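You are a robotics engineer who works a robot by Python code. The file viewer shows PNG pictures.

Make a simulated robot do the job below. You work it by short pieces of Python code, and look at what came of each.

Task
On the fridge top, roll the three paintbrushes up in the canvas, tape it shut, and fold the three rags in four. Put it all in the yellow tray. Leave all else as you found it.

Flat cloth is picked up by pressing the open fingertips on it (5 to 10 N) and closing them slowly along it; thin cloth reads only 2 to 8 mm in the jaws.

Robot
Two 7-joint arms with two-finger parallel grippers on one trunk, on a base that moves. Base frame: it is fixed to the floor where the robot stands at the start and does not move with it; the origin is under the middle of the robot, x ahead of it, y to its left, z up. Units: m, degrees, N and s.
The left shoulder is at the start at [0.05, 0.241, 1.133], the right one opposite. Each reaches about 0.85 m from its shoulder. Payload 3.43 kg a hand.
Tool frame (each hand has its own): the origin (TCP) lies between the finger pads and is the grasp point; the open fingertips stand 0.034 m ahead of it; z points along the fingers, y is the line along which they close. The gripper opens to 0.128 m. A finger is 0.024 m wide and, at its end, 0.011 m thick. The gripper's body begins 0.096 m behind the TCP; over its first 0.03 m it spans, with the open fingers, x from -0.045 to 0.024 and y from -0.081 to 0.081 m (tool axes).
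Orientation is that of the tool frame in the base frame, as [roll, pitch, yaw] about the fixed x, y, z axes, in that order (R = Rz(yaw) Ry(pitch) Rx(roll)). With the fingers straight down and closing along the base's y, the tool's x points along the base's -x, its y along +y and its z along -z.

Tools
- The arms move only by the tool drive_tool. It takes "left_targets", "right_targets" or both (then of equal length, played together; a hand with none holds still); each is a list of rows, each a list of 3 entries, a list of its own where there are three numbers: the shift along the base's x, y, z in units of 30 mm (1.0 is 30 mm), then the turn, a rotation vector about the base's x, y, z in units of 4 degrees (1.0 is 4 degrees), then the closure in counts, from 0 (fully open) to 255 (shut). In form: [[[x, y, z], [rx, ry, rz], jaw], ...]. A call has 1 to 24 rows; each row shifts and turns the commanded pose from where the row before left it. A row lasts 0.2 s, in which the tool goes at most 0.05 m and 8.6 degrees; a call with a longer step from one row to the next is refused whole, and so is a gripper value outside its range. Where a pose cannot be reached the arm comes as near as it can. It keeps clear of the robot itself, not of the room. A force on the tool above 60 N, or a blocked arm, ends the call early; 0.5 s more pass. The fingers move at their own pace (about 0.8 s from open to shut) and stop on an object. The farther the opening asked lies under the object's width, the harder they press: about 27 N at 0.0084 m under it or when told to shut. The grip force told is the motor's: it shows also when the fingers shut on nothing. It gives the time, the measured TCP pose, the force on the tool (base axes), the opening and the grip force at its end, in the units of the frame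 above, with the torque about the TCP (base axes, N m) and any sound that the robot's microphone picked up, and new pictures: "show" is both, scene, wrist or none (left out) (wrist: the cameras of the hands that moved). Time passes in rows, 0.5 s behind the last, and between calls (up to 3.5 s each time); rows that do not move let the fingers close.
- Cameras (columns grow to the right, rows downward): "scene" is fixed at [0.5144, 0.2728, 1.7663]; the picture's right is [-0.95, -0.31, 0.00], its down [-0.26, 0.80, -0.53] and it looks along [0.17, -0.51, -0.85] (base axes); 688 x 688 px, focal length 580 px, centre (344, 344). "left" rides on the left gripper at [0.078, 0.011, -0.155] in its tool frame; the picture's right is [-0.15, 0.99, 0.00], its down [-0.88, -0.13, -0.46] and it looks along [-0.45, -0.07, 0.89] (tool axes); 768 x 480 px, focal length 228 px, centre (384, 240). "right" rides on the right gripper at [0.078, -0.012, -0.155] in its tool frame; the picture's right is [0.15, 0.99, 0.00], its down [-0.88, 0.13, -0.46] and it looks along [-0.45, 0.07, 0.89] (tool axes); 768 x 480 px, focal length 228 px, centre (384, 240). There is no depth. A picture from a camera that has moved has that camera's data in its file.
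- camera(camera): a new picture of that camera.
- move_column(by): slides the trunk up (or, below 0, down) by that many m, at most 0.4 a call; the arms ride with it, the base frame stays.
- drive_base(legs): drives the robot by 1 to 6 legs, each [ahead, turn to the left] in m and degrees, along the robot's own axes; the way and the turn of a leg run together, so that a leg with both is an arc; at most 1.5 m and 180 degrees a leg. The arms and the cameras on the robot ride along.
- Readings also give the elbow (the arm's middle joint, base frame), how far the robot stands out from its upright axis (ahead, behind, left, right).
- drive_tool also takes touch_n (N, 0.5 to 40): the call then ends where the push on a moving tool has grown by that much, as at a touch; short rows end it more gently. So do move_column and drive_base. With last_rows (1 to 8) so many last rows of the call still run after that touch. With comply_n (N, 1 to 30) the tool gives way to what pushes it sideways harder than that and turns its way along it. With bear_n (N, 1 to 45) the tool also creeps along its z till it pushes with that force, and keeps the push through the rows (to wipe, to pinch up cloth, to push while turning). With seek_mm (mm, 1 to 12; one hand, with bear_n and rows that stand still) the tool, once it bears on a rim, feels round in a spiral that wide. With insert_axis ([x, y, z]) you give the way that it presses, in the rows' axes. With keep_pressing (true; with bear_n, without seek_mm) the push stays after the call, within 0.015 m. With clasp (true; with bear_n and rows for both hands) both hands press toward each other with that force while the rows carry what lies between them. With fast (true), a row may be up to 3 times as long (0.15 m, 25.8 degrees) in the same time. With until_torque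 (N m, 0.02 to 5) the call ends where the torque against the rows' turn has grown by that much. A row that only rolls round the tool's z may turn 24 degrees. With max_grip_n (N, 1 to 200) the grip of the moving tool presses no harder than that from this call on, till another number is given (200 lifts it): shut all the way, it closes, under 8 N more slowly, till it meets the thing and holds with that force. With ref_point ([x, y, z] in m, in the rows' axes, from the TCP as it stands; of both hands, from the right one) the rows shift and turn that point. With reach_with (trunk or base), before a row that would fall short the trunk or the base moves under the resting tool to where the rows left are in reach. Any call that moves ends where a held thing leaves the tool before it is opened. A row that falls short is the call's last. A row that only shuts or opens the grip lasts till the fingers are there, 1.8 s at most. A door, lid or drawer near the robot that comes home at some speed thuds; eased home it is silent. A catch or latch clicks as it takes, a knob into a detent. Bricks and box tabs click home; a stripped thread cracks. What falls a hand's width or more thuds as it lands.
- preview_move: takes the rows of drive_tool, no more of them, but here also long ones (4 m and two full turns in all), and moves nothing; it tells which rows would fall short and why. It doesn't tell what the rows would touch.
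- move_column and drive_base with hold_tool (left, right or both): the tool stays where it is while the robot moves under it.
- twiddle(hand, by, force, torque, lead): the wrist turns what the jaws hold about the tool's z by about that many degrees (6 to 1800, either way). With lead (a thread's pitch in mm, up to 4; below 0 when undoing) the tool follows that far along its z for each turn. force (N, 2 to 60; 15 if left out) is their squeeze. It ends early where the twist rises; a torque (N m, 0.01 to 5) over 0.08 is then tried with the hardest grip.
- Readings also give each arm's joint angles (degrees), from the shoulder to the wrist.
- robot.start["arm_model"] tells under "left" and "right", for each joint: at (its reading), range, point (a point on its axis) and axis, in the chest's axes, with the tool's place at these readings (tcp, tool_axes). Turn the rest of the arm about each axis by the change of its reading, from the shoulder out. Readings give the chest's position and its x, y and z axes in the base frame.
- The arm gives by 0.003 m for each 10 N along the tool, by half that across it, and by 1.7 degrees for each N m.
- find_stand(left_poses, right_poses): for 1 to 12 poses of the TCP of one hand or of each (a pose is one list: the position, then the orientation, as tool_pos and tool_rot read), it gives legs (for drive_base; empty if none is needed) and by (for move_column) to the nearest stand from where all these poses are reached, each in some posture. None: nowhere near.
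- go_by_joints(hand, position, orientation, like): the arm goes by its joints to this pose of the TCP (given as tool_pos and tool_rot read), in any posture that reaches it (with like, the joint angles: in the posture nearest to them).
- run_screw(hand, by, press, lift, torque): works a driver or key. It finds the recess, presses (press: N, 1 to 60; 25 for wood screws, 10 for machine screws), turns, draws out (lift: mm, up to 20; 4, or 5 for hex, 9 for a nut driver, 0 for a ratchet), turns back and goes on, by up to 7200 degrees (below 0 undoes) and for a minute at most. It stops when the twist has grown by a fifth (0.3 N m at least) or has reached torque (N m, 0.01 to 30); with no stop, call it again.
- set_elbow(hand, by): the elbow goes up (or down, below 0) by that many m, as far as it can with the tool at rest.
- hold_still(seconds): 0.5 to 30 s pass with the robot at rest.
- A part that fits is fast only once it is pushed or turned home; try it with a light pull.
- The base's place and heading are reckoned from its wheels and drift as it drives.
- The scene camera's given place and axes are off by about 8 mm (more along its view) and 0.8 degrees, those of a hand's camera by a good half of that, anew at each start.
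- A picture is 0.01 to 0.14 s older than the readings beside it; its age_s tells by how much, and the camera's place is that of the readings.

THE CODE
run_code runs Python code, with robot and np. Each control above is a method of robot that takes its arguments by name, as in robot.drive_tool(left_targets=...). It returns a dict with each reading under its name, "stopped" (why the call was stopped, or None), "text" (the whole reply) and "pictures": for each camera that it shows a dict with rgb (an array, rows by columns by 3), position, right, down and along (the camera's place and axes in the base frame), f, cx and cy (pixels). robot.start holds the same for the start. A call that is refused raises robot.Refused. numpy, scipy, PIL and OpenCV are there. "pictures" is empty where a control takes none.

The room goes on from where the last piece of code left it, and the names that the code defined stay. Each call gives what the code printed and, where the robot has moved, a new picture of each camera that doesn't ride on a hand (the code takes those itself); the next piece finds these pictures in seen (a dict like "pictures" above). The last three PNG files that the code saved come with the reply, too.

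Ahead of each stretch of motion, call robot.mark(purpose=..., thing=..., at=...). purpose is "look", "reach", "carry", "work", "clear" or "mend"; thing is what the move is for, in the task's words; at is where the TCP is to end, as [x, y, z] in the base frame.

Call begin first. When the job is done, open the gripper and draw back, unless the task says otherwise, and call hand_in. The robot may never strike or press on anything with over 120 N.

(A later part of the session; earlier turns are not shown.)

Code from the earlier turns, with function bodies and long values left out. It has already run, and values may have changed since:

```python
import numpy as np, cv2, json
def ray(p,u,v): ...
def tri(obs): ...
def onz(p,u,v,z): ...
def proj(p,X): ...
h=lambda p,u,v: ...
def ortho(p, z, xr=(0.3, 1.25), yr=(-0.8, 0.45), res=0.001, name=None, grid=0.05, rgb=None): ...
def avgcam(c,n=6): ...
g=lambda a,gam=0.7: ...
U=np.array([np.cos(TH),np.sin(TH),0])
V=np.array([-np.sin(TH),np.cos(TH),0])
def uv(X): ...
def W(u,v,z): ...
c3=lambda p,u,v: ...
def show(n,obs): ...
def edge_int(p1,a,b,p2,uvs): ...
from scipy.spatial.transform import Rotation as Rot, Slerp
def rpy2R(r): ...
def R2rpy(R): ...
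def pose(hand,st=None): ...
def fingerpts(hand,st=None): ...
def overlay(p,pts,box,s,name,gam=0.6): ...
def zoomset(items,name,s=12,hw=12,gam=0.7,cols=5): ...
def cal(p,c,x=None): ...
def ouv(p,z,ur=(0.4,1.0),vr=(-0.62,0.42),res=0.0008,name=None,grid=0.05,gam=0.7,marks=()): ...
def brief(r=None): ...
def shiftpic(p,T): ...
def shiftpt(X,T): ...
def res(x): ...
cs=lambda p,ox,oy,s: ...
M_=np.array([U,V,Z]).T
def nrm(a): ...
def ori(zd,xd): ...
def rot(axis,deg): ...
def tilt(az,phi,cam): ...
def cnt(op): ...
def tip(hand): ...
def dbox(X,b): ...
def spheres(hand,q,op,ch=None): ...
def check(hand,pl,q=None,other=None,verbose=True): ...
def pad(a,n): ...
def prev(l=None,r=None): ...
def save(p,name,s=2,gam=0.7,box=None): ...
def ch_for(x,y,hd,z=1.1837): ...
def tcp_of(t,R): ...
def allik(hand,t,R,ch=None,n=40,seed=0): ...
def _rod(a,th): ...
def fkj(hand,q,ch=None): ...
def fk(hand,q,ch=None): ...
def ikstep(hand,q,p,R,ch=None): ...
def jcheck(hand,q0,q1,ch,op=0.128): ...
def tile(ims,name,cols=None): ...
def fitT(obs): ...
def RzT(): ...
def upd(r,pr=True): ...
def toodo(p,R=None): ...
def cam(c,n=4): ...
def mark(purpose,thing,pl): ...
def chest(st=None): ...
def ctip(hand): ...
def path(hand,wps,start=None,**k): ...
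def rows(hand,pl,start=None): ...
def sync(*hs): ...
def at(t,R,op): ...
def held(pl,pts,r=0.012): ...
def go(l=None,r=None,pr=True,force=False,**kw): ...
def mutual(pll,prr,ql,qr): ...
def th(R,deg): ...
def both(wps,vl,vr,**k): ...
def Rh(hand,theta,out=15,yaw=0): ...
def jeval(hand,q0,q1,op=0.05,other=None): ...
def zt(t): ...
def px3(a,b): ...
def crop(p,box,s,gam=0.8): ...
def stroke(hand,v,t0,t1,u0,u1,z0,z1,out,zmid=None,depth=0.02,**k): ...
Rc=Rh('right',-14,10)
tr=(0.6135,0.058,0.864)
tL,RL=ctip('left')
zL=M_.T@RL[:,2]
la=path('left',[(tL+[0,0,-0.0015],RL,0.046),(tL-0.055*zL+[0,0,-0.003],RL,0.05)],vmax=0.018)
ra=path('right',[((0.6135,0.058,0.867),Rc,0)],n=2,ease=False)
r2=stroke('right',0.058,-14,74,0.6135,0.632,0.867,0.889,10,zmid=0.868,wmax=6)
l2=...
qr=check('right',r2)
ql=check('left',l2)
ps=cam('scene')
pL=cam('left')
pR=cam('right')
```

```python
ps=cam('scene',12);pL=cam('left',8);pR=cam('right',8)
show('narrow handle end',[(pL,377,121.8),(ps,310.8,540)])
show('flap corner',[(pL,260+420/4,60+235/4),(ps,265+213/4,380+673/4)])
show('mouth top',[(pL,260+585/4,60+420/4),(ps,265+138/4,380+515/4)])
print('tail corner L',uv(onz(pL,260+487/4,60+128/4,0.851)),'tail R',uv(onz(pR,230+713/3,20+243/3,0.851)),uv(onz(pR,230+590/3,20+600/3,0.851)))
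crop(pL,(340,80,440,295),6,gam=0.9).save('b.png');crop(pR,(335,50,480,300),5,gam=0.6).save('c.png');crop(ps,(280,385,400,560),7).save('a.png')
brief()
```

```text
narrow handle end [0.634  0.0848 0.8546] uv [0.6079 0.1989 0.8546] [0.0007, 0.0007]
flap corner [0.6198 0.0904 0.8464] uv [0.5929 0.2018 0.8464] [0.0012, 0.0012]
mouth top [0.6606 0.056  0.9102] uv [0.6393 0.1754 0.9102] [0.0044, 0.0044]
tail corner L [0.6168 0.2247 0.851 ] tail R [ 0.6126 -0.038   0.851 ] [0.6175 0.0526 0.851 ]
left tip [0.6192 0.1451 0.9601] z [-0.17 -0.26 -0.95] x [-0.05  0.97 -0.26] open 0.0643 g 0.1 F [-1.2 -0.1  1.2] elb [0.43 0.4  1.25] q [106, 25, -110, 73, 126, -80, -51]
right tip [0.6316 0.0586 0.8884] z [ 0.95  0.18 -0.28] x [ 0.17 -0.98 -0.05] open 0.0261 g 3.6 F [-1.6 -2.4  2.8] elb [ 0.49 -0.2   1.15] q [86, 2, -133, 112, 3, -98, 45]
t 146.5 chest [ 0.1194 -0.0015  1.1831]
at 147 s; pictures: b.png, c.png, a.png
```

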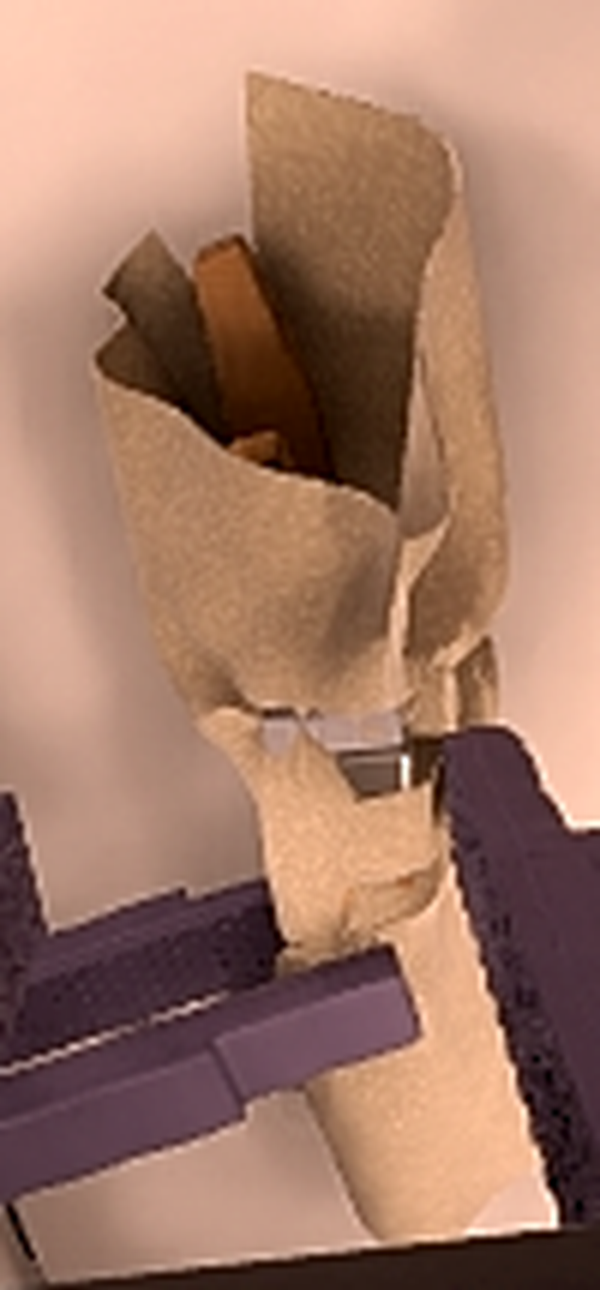

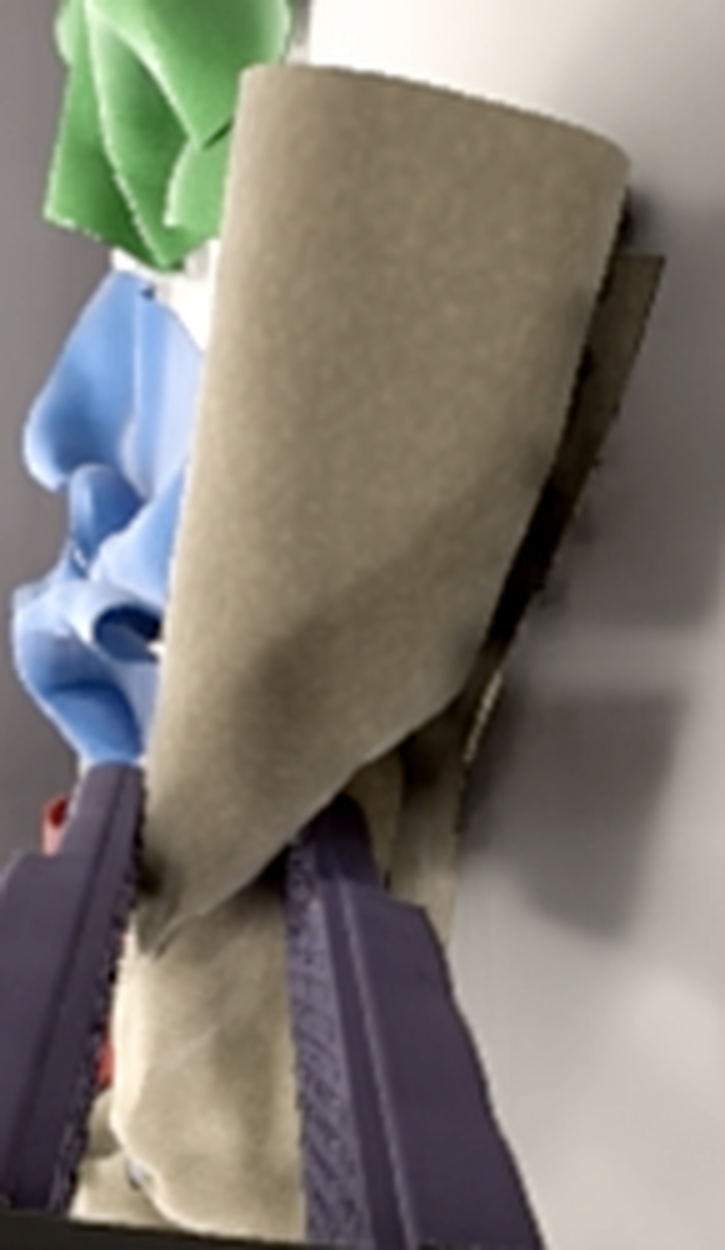

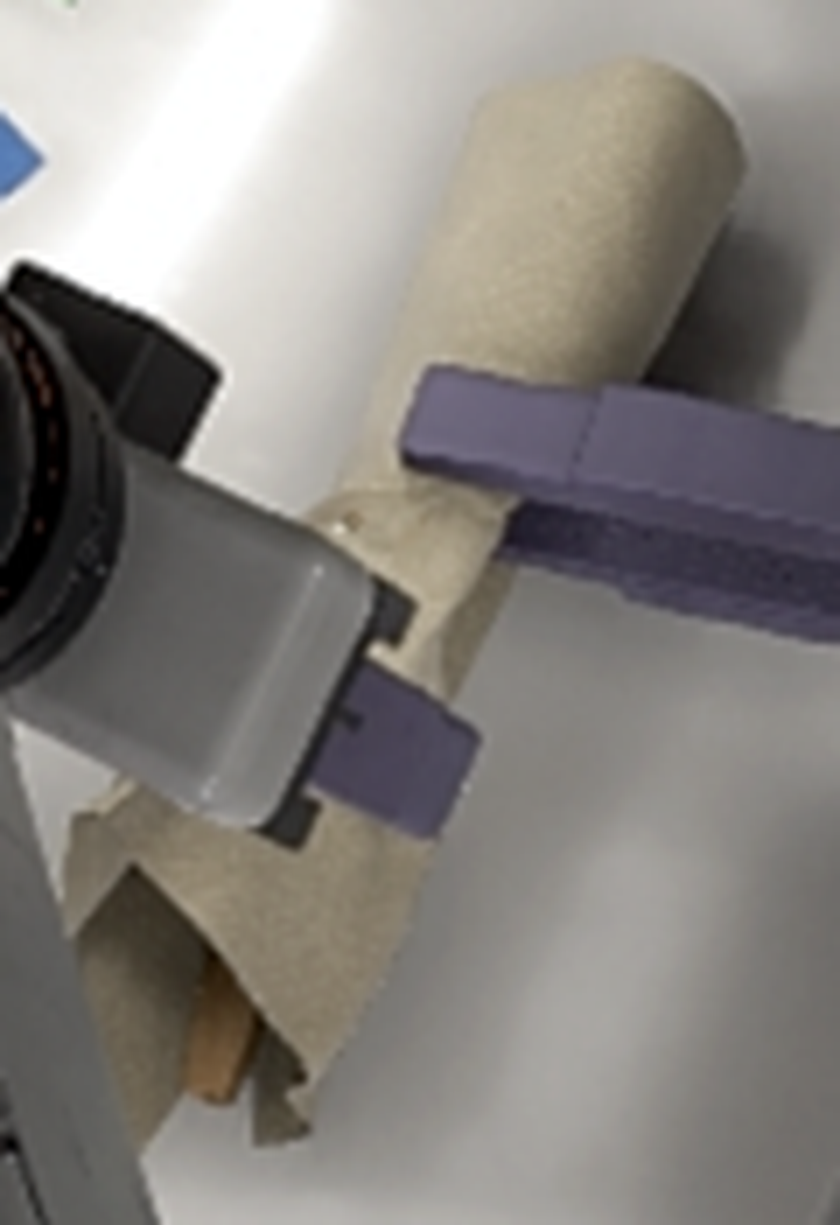

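```python
ouv(pL,0.862,(0.56,0.68),(0.06,0.24),0.0002,'b.png',grid=0.02,gam=0.7)
ouv(ps,0.862,(0.56,0.68),(0.06,0.24),0.0002,'a.png',grid=0.02,gam=0.6)
ouv(pL,0.90,(0.56,0.68),(-0.02,0.24),0.00025,'c.png',grid=0.02,gam=0.9)
for nm,(a,b) in dict(endbot=(461,84),endtop=(385,64),mid=(335+465/5,50+690/5),bulge=(335+395/5,50+780/5)).items():
    o_,d_=ray(pR,a,b);o_=uv(o_);d_=np.array([d_@U,d_@V,d_[2]])
    print(nm,[(o_+d_*(u_-o_[0])/d_[0]).round(3).tolist() for u_ in(0.60,0.615,0.63,0.645)])
p0=robot.start['pictures']['scene'];print(p0.keys())
```

```text
endbot [[0.6, -0.046, 0.866], [0.615, -0.046, 0.857], [0.63, -0.045, 0.849], [0.645, -0.045, 0.84]]
endtop [[0.6, -0.048, 0.909], [0.615, -0.048, 0.905], [0.63, -0.049, 0.901], [0.645, -0.049, 0.897]]
mid [[0.6, 0.014, 0.868], [0.615, 0.021, 0.86], [0.63, 0.028, 0.851], [0.645, 0.036, 0.842]]
bulge [[0.6, 0.028, 0.876], [0.615, 0.037, 0.868], [0.63, 0.046, 0.86], [0.645, 0.055, 0.852]]
dict_keys(['position', 'right', 'down', 'along', 'f', 'cx', 'cy', 'age_s', 'rgb'])
at 147 s; pictures: b.png, a.png, c.png
```

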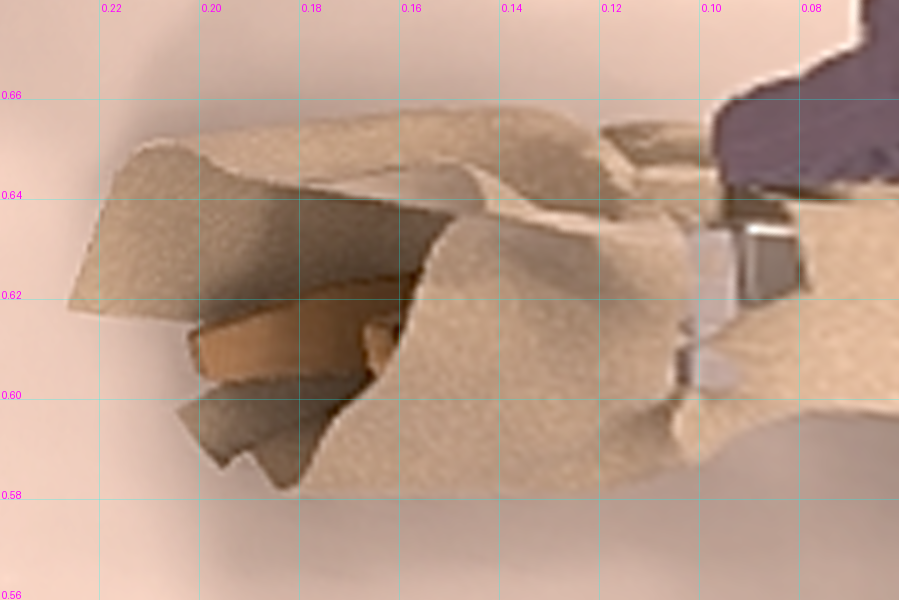

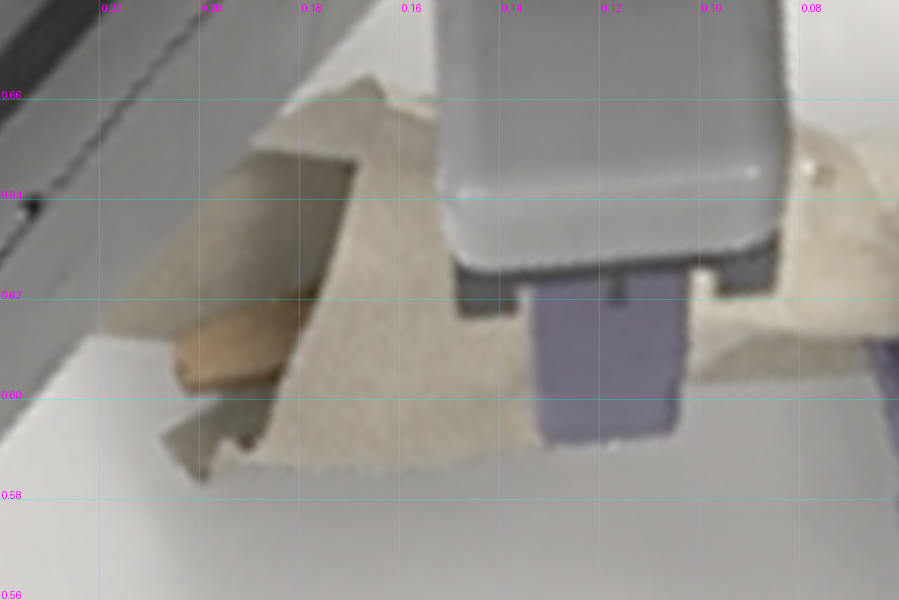

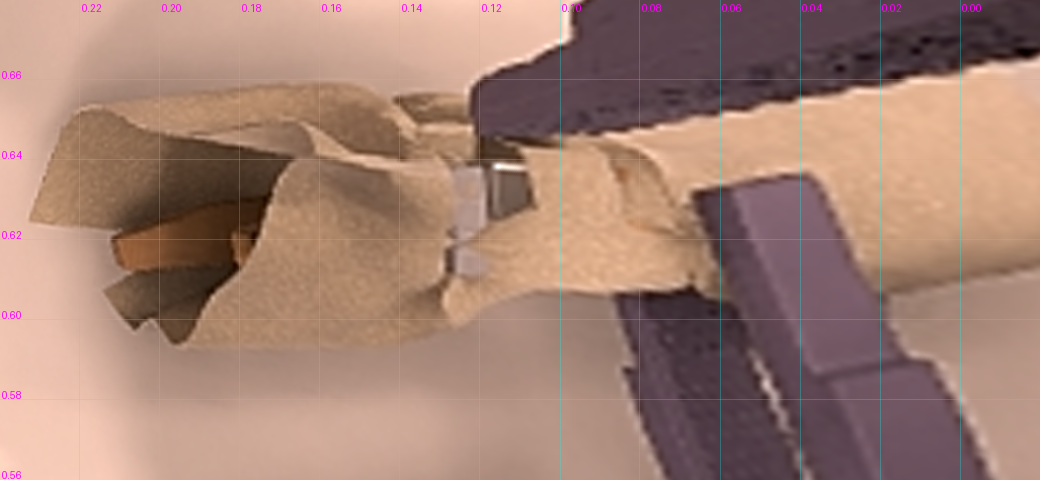

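```python
show('band near',[(pL,386.7,202.5),(pR,361.4,284.4)])
show('seam far',[(pL,408.3,227),(ps,330,459.6)])
show('upper handle',[(pL,340+255/6,80+440/6),(ps,280+235/7,385+960/7)])
for z in(0.895,0.90,0.905,0.91,0.915):
    print(z,[uv(onz(pL,a,b,z))[:2].tolist() for a,b in((406.7,198.7),(383.5,198.7),(407,212),(374,200),(384,225),(413,225))])
crop(pR,(340,230,410,300),12,gam=0.7).save('c.png')
```

```text
band near [0.6273 0.0109 0.9031] uv [0.6148 0.125  0.9031] [0.0005, 0.0005]
seam far [ 0.6425 -0.0291  0.904 ] uv [0.637  0.0885 0.904 ] [0.0007, 0.0007]
upper handle [0.6361 0.0629 0.8851] uv [0.614  0.1778 0.8851] [0.0029, 0.0029]
0.895 [[0.6377, 0.1234], [0.6103, 0.1249], [0.6366, 0.1043], [0.5985, 0.1237], [0.6051, 0.0848], [0.6428, 0.0836]]
0.9 [[0.6382, 0.1266], [0.6114, 0.128], [0.6372, 0.1079], [0.5999, 0.1269], [0.6064, 0.0888], [0.6432, 0.0877]]
0.905 [[0.6388, 0.1298], [0.6126, 0.1312], [0.6378, 0.1116], [0.6013, 0.1301], [0.6076, 0.0929], [0.6437, 0.0918]]
0.91 [[0.6394, 0.133], [0.6138, 0.1344], [0.6384, 0.1152], [0.6027, 0.1333], [0.6089, 0.0969], [0.6441, 0.0958]]
0.915 [[0.6399, 0.1362], [0.6149, 0.1376], [0.639, 0.1188], [0.6042, 0.1365], [0.6102, 0.101], [0.6446, 0.0999]]
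at 147 s; pictures: c.png
```

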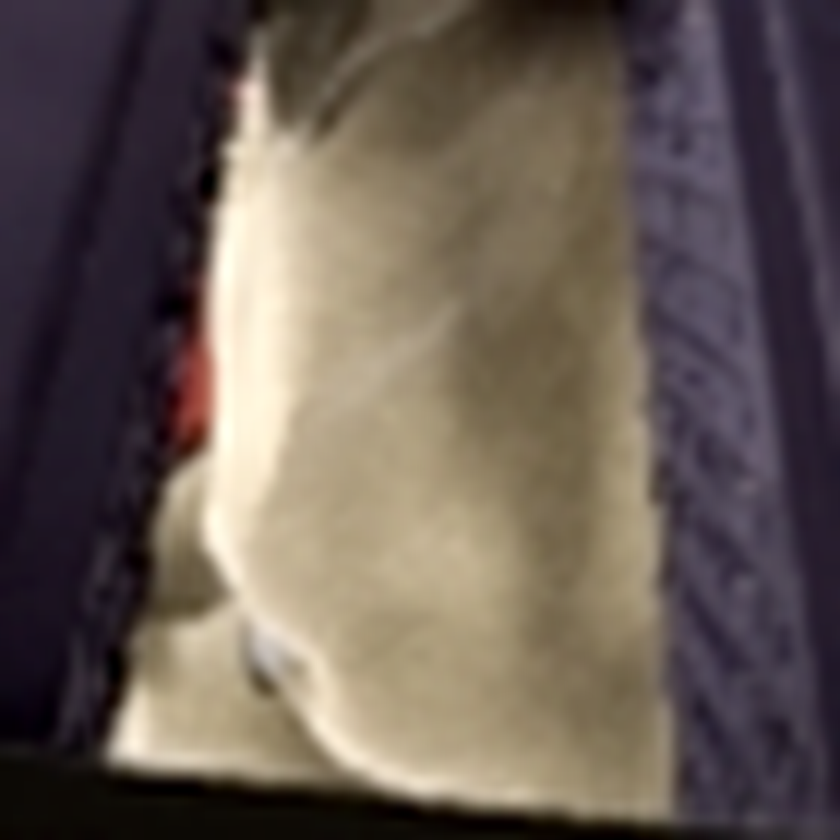

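```python
def corners(t,R,op,fing=None):
    # fingertip corner points (uv) for tip point t
    Ru=M_.T@R;out=[]
    for s in(-1,1):
        for x in(-0.012,0.012):
            for y,zz in((op/2,0),(op/2+0.011,0),(op/2+0.017,-0.026)):
                out.append(np.array(t)+Ru@np.array([x,s*y,zz]))
    return np.array(out)
tR,RR=ctip('right');Pc=np.array([0.621,0.058,0.891])
Q=rot([0,0,1],4)@rot([1,0,0],-5)@rot([0,1,0],8)
Rd=Q@RR;Qu=M_.T@Q@M_
t2=Pc+Qu@(tR-Pc)+[-0.014,0,0];t2[2]+=0.8535-corners(t2,Rd,0.026)[:,2].min()
print(t2,'handle end',Pc+Qu@(np.array([0.614,0.178,0.885])-Pc)+(t2-(Pc+Qu@(tR-Pc))))
r1=path('right',[(tR+(t2-tR)*[0.8,0.8,0.25],None,0),(t2,Rd,0)],n=7)
r1=path('right',[(tR+(t2-tR)*[0.75,0.75,0.3],Slerp([0,1],Rot.from_matrix([RR,Rd]))(0.5).as_matrix(),0),(t2,Rd,0)],n=7)
qr=check('right',r1)
mark('mend','canvas with the paintbrushes',r1)
go(r=r1)
ps=cam('scene',8);pL=cam('left',8);pR=cam('right',8)
ouv(pL,0.87,(0.54,0.68),(-0.02,0.24),0.00025,'b.png',grid=0.02,gam=0.8);crop(pR,(335,50,500,300),4,gam=0.6).save('c.png');crop(ps,(280,385,410,570),6).save('a.png')
```

```text
[0.61761009 0.05843514 0.87552732] handle end [0.59094328 0.17627849 0.86361821]
right 7 rows err 0.0002 q_end [90, 4, -131, 117, 10, -91, 40] elb [ 0.49 -0.21  1.17] wrist [0.38 0.   0.99]
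   near: {'fridge': (0.009, 'body', 0), 'roll': (0.013, 'fing', 0)}
left tip [0.6192 0.1452 0.9603] z [-0.17 -0.26 -0.95] x [-0.05  0.97 -0.26] open 0.0643 g 0.1 F [-1.4  0.2  1.1] elb [0.43 0.4  1.25] q [106, 25, -110, 73, 125, -80, -51]
right tip [0.6173 0.0581 0.8762] z [ 0.89  0.2  -0.41] x [ 0.23 -0.97  0.01] open 0.0246 g 2.4 F [-3.3 -3.   4.4] elb [ 0.49 -0.21  1.17] q [89, 5, -131, 117, 9, -91, 39]
t 148.7 chest [ 0.1191 -0.0014  1.1832]
  > right joints allow a turn about the tool's z of: [220.0, -230.0]
  > stops so far: 1
at 149 s; pictures: scene, b.png, c.png, a.png
```

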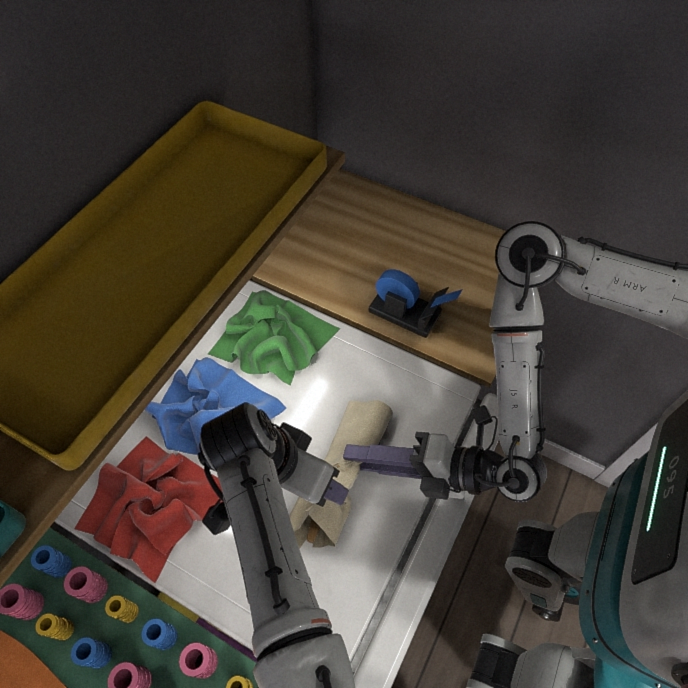

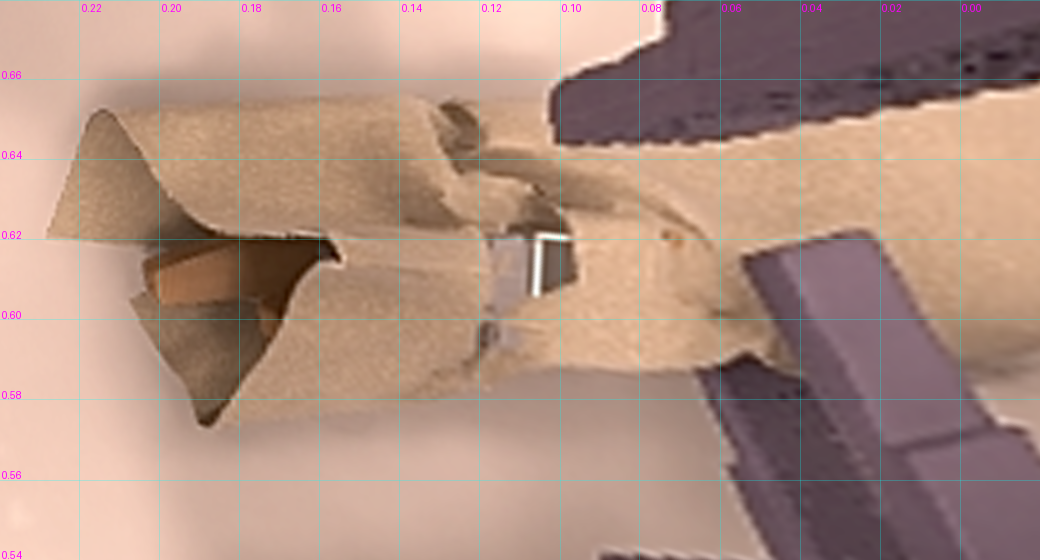

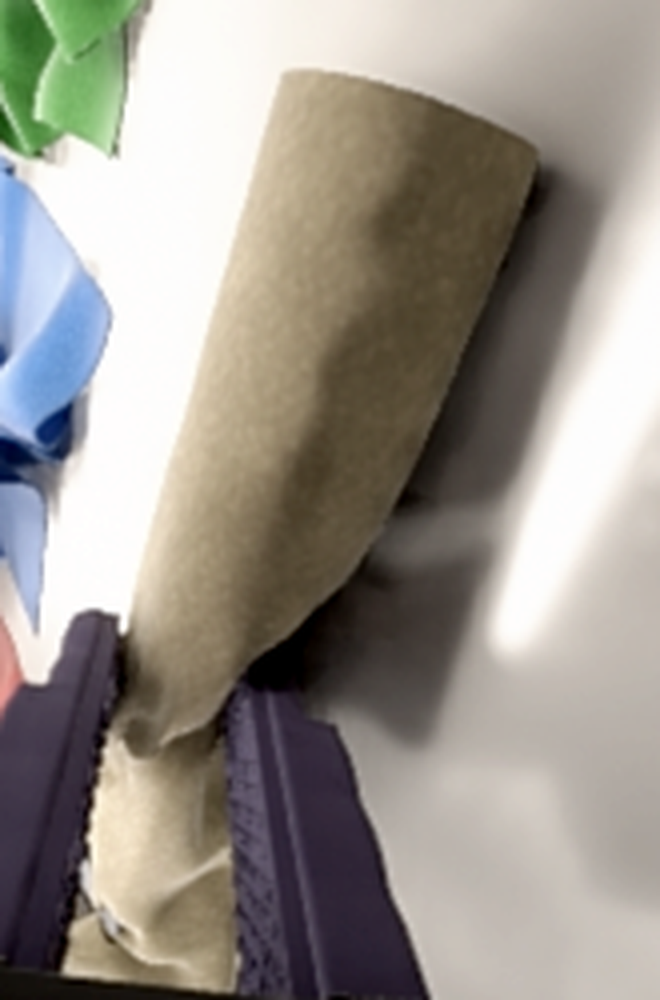

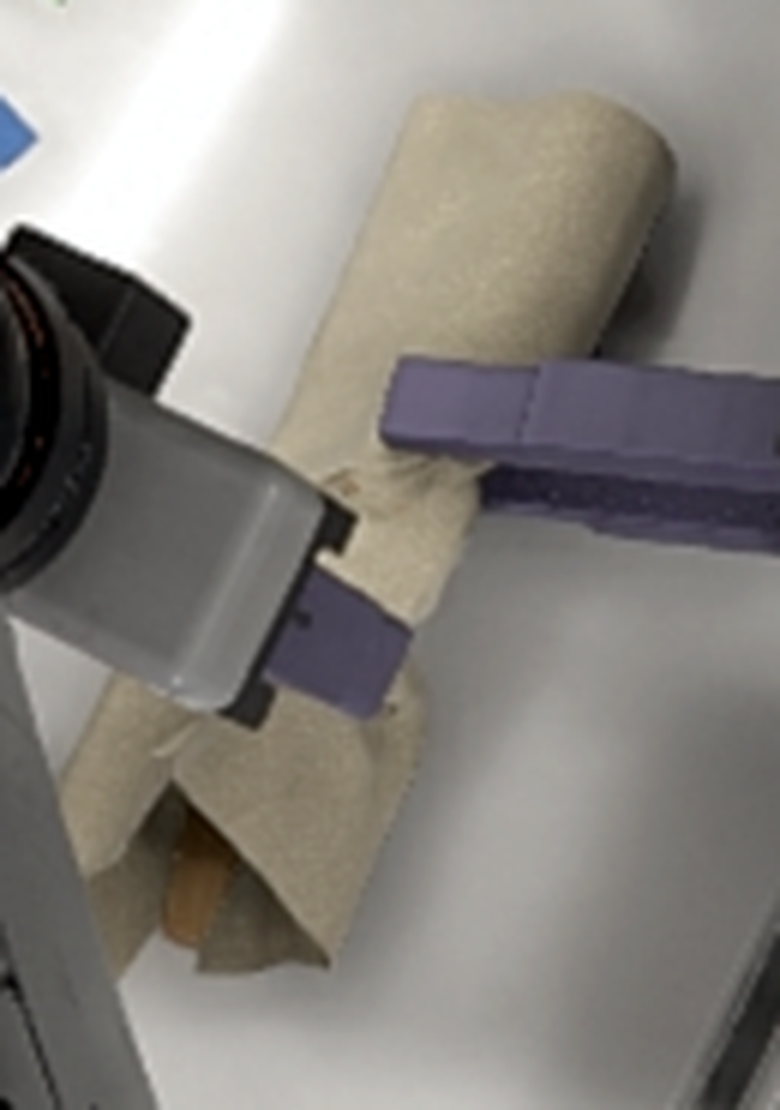

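```python
tR,RR=ctip('right');Pc=np.array([0.607,0.058,0.880])
Q=rot([0,0,1],3.5)@rot([1,0,0],-1.5);Qu=M_.T@Q@M_;Rd=Q@RR
t2=Pc+Qu@(tR-Pc)+[-0.003,0,0];t2[2]+=0.8535-corners(t2,Rd,0.025)[:,2].min()
r1=path('right',[(t2,Rd,0)],n=3,ease=False)
Re=Rh('left',0,15,8)
l1=path('left',[((0.612,0.156,0.905),Re,0.098),((0.611,0.148,0.8556),Re,0.098)],vmax=0.02)
ql=check('left',l1);qr=check('right',r1);mutual(l1,r1,ql,qr)
mark('mend','canvas with the paintbrushes',l1)
go(l=l1,r=r1)
pL=cam('left',8);pR=cam('right',8)
save(pL,'b.png',4,gam=0.8,box=(270,90,500,305));crop(pR,(335,50,500,300),4,gam=0.6).save('c.png')
```

```text
left 8 rows err 0.0001 q_end [101, 31, -118, 91, 109, -55, -34] elb [0.41 0.43 1.23] wrist [0.6  0.22 1.12]
   near: {'roll': (0.018, 'fing', 7)}
right 3 rows err 0.0001 q_end [90, 6, -132, 118, 8, -88, 37] elb [ 0.49 -0.22  1.17] wrist [ 0.38 -0.01  0.99]
   near: {'fridge': (0.018, 'body', 2), 'roll': (0.021, 'fing', 0)}
   mutual (0.085, 'fing', 'fing', 7)
left tip [0.6099 0.1482 0.8559] z [ 0.04 -0.26 -0.97] x [-0.14  0.96 -0.26] open 0.0963 g 0.0 F [-0.2  0.7  2.2] elb [0.41 0.43 1.23] q [101, 32, -118, 92, 108, -55, -33]
right tip [0.6149 0.0588 0.8761] z [ 0.88  0.24 -0.42] x [ 0.28 -0.96  0.04] open 0.025 g 2.8 F [-1.4 -2.3  7. ] elb [ 0.49 -0.22  1.17] q [89, 7, -130, 118, 6, -88, 35]
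t 150.7 chest [ 0.1189 -0.0014  1.1839]
  > left joints allow a turn about the tool's z of: [140.0, -220.0]
  > right joints allow a turn about the tool's z of: [220.0, -230.0]
  > stops so far: 1
at 151 s; pictures: scene, b.png, c.png
```

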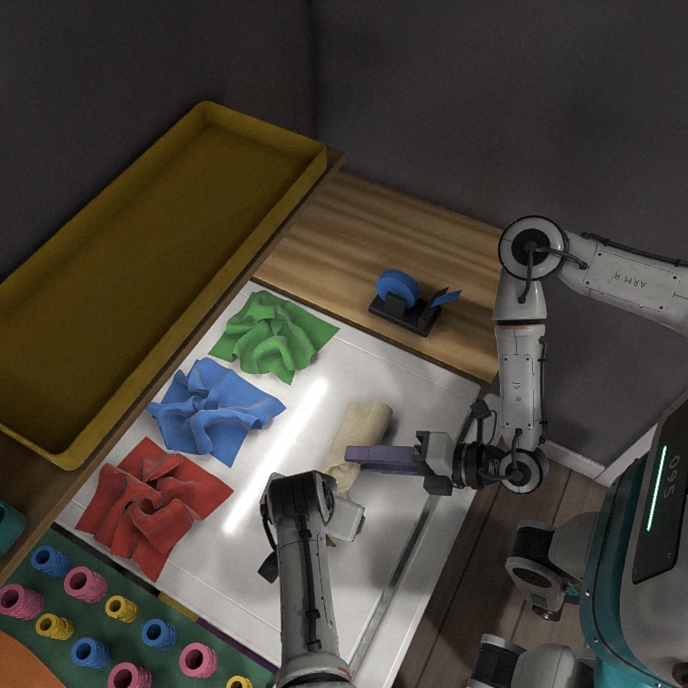

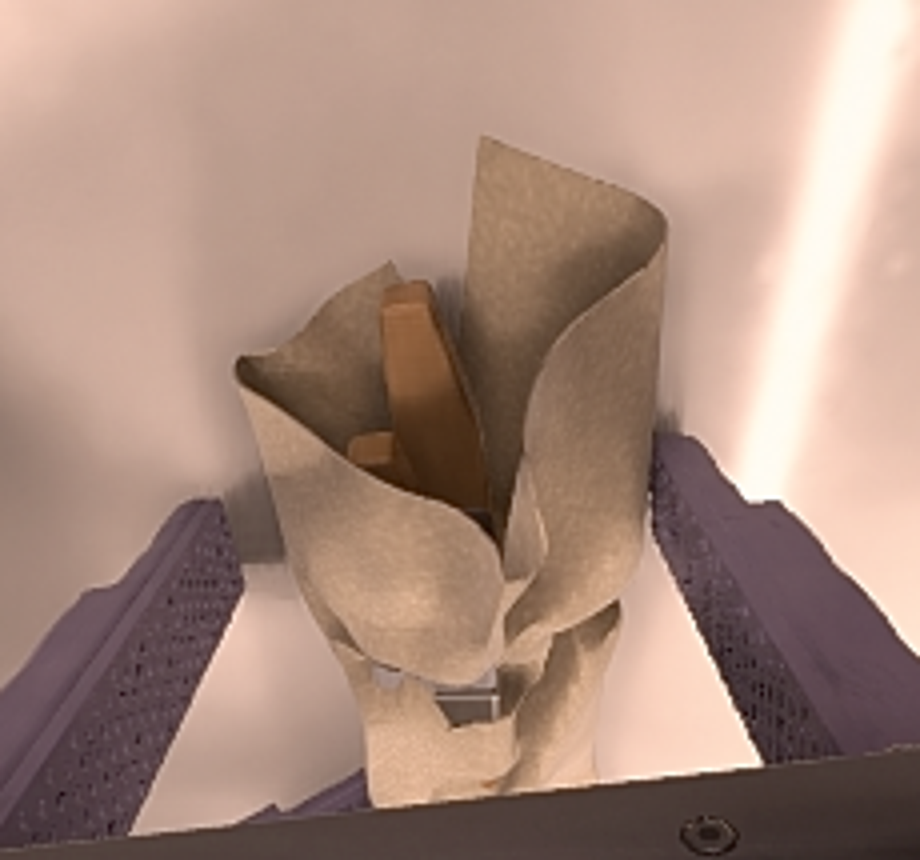

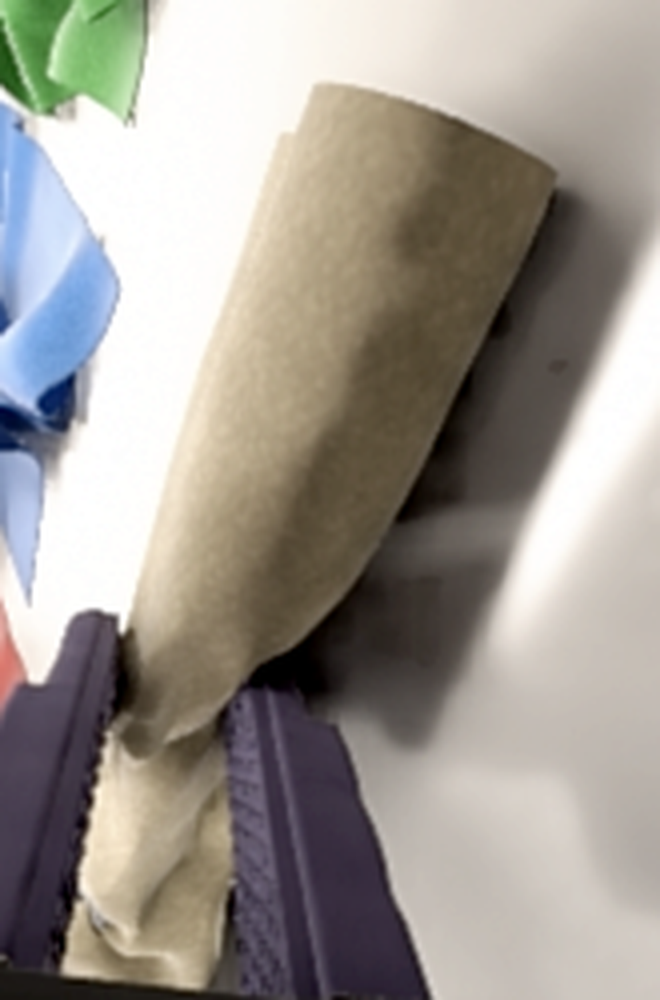

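```python
Re=Rh('left',0,8,8)
l1=path('left',[((0.611,0.150,0.874),Rh('left',0,12,8),0.097),((0.606,0.150,0.884),Re,0.085),((0.6015,0.148,0.868),Re,0.068),((0.600,0.147,0.856),Re,0.060)],n=9)
tR,RR=ctip('right')
r1=[at(tR+[0,0,0.001],RR,0)]
ql=check('left',l1)
mark('mend','canvas with the paintbrushes',l1)
go(l=l1,r=r1)
pL=cam('left',8);pR=cam('right',8)
save(pL,'b.png',4,gam=0.8,box=(270,90,500,305));crop(pR,(335,50,500,300),4,gam=0.6).save('c.png')
```

```text
left 9 rows err 0.0001 q_end [103, 27, -120, 92, 106, -59, -28] elb [0.42 0.4  1.24] wrist [0.59 0.18 1.12]
   near: {'roll': (0.02, 'fing', 8)}
left tip [0.5984 0.1471 0.8557] z [ 0.03 -0.14 -0.99] x [-0.14  0.98 -0.14] open 0.0751 g 0.1 F [-0.2 -0.6  2.7] elb [0.42 0.4  1.24] q [104, 27, -121, 93, 106, -58, -27]
right tip [0.6146 0.0586 0.8764] z [ 0.87  0.24 -0.42] x [ 0.28 -0.96  0.04] open 0.0246 g 1.8 F [-1.1 -3.   6. ] elb [ 0.49 -0.22  1.17] q [89, 7, -130, 118, 7, -88, 35]
t 153.3 chest [ 0.119  -0.0015  1.1825]
  > left joints allow a turn about the tool's z of: [140.0, -210.0]
  > right joints allow a turn about the tool's z of: [220.0, -230.0]
  > stops so far: 1
at 154 s; pictures: scene, b.png, c.png
```

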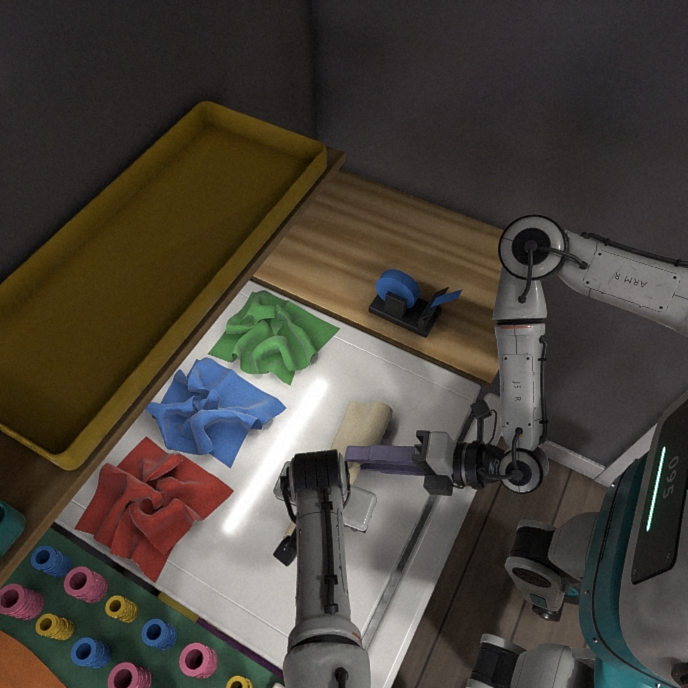

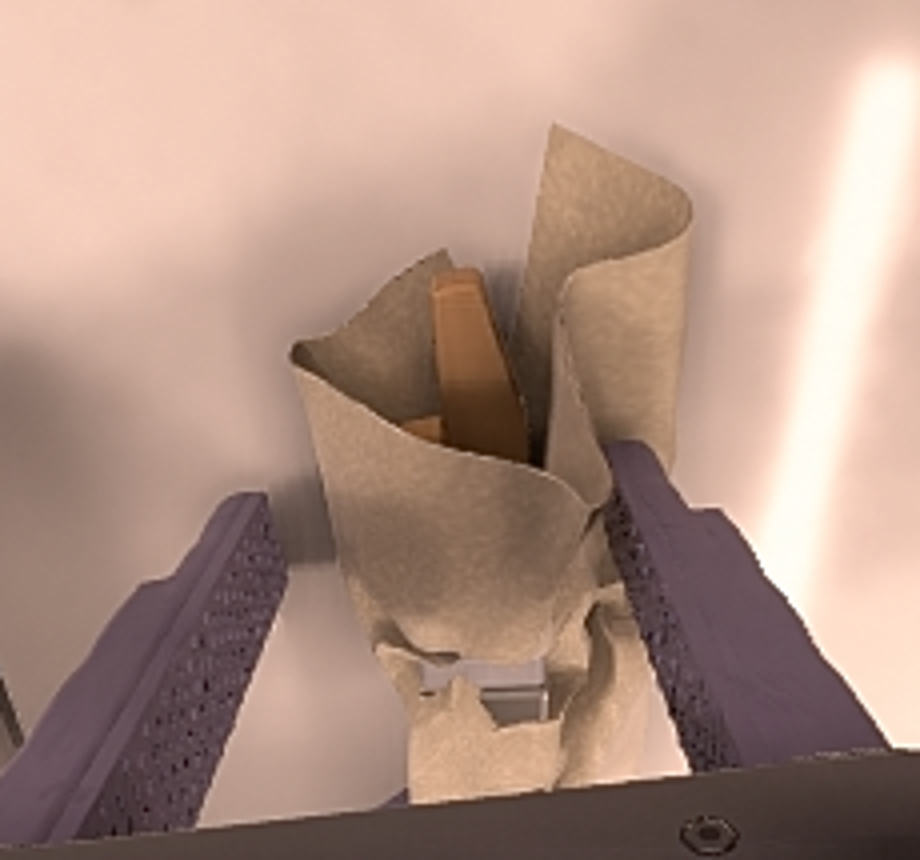

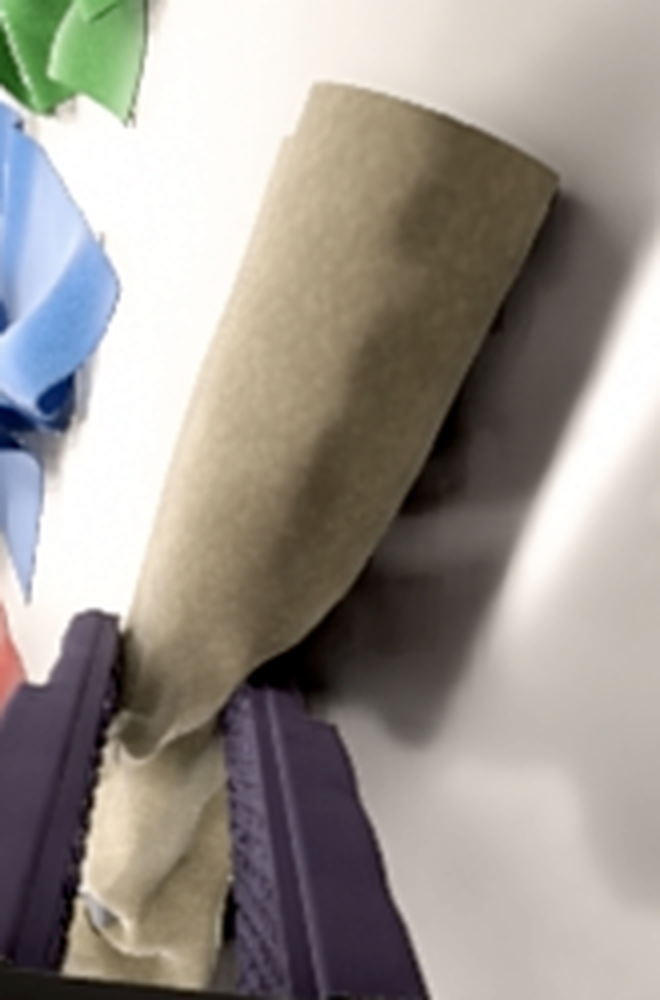

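```python
print([uv(onz(pL,270+a/4,90+b/4,0.864))[:2] for a,b in((403,425),(440,420),(528,430),(457,280))])
tl=(0.6035,0.1475,0.856)
go(l=[at(tl,Re,0.05),at(tl,Re,0),at(tl,Re,0),at(tl,Re,0)],max_grip_n=6)
pL=cam('left',8);pR=cam('right',8)
save(pL,'b.png',4,gam=0.8,box=(270,90,500,305));crop(pR,(335,50,500,300),4,gam=0.6).save('c.png')
```

```text
[array([0.5913, 0.1732]), array([0.5989, 0.1742]), array([0.617 , 0.1718]), array([0.6024, 0.2022])]
left tip [0.6025 0.148  0.8566] z [ 0.03 -0.14 -0.99] x [-0.14  0.98 -0.14] open 0.0307 g 5.9 F [-0.4 -0.3  0.6] elb [0.43 0.4  1.24] q [104, 27, -120, 92, 106, -59, -28]
right tip [0.6143 0.0589 0.8768] z [ 0.87  0.24 -0.42] x [ 0.29 -0.96  0.04] open 0.0238 g 2.2 F [-1.5 -1.9  5.8] elb [ 0.49 -0.22  1.17] q [89, 7, -130, 118, 7, -88, 35]
t 160.2 chest [ 0.1191 -0.0014  1.1824]
  > left joints allow a turn about the tool's z of: [140.0, -210.0]
  > stops so far: 1
at 161 s; pictures: scene, b.png, c.png
```

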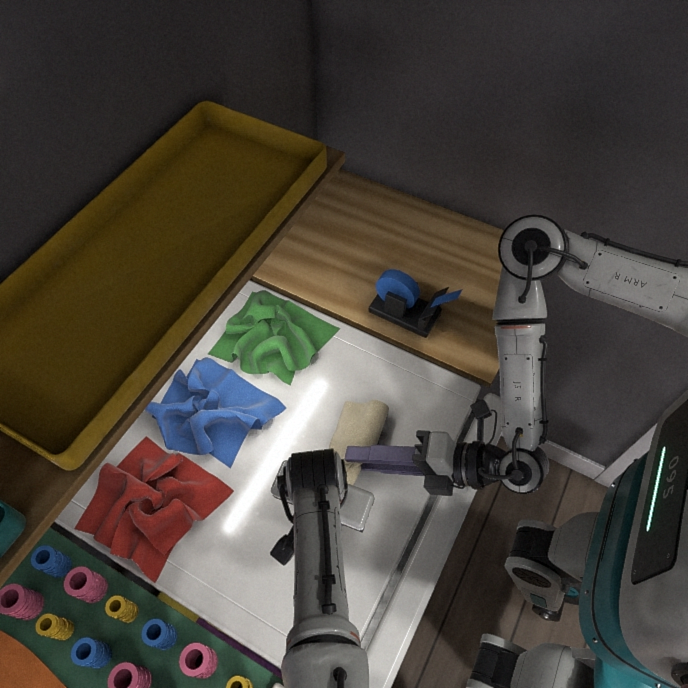

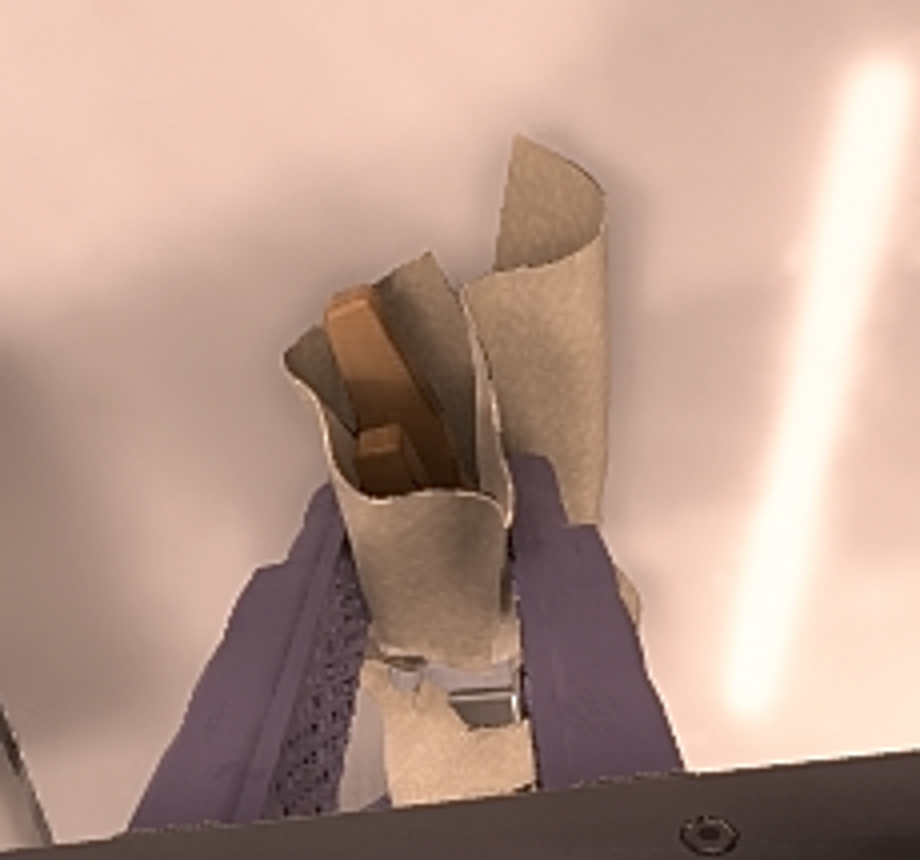

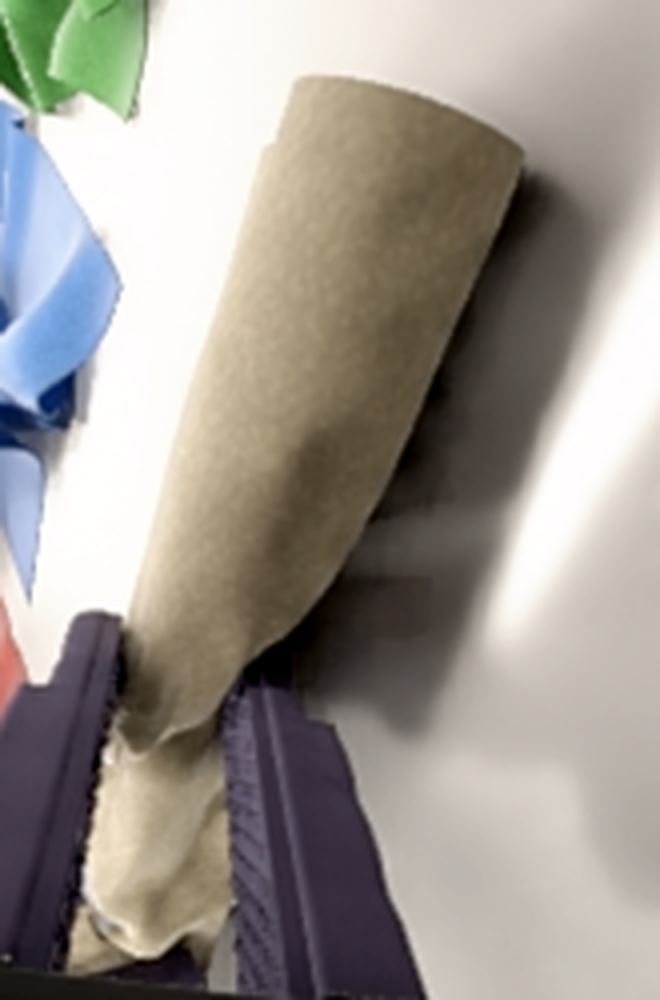

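```python
tR,RR=ctip('right');Ru=M_.T@RR;yup=Ru[:,1]*np.sign(Ru[2,1]);zR=Ru[:,2]
t1=tR+0.0085*yup
r1=[at(tR+0.004*yup,RR,0.032),at(t1,RR,0.040),at(t1,RR,0.040)]
hz=np.array([zR[0],zR[1],0]);hz/=np.linalg.norm(hz)
r2=path('right',[(t1-0.03*hz+[0,0,0.0005],RR,0.040),(t1-0.052*hz+[0,0,0.012],Rh('right',60,12,4),0.045)],start=(t1,RR,0.04),vmax=0.015)
qr=check('right',r1+r2)
mark('clear','canvas with the paintbrushes',r2)
go(r=r1+r2)
ps=cam('scene',8);pL=cam('left',8);pR=cam('right',8)
save(pL,'b.png',4,gam=0.8,box=(270,90,500,305));crop(pR,(315,50,500,300),4,gam=0.6).save('c.png');crop(ps,(310,385,430,500),8).save('a.png')
```

```text
right 9 rows err 0.0002 q_end [91, 11, -127, 130, 10, -92, 41] elb [ 0.49 -0.24  1.18] wrist [ 0.34 -0.03  1.03]
   near: {'fridge': (0.023, 'body', 0), 'roll': (0.025, 'fing', 0)}
left tip [0.6026 0.1481 0.8565] z [ 0.03 -0.14 -0.99] x [-0.14  0.98 -0.14] open 0.0304 g 5.4 F [-0.6 -0.4  0.9] elb [0.42 0.4  1.24] q [104, 27, -120, 92, 106, -59, -28]
right tip [0.5678 0.0464 0.8953] z [ 0.83  0.27 -0.49] x [ 0.25 -0.96 -0.1 ] open 0.0439 g 0.1 F [-2.8 -3.2  3. ] elb [ 0.49 -0.25  1.17] q [89, 12, -125, 130, 10, -92, 38]
t 162.9 chest [ 0.1192 -0.0015  1.1824]
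  > right joints allow a turn about the tool's z of: [210.0, -100.0]
  > stops so far: 1
at 164 s; pictures: scene, b.png, c.png, a.png
```

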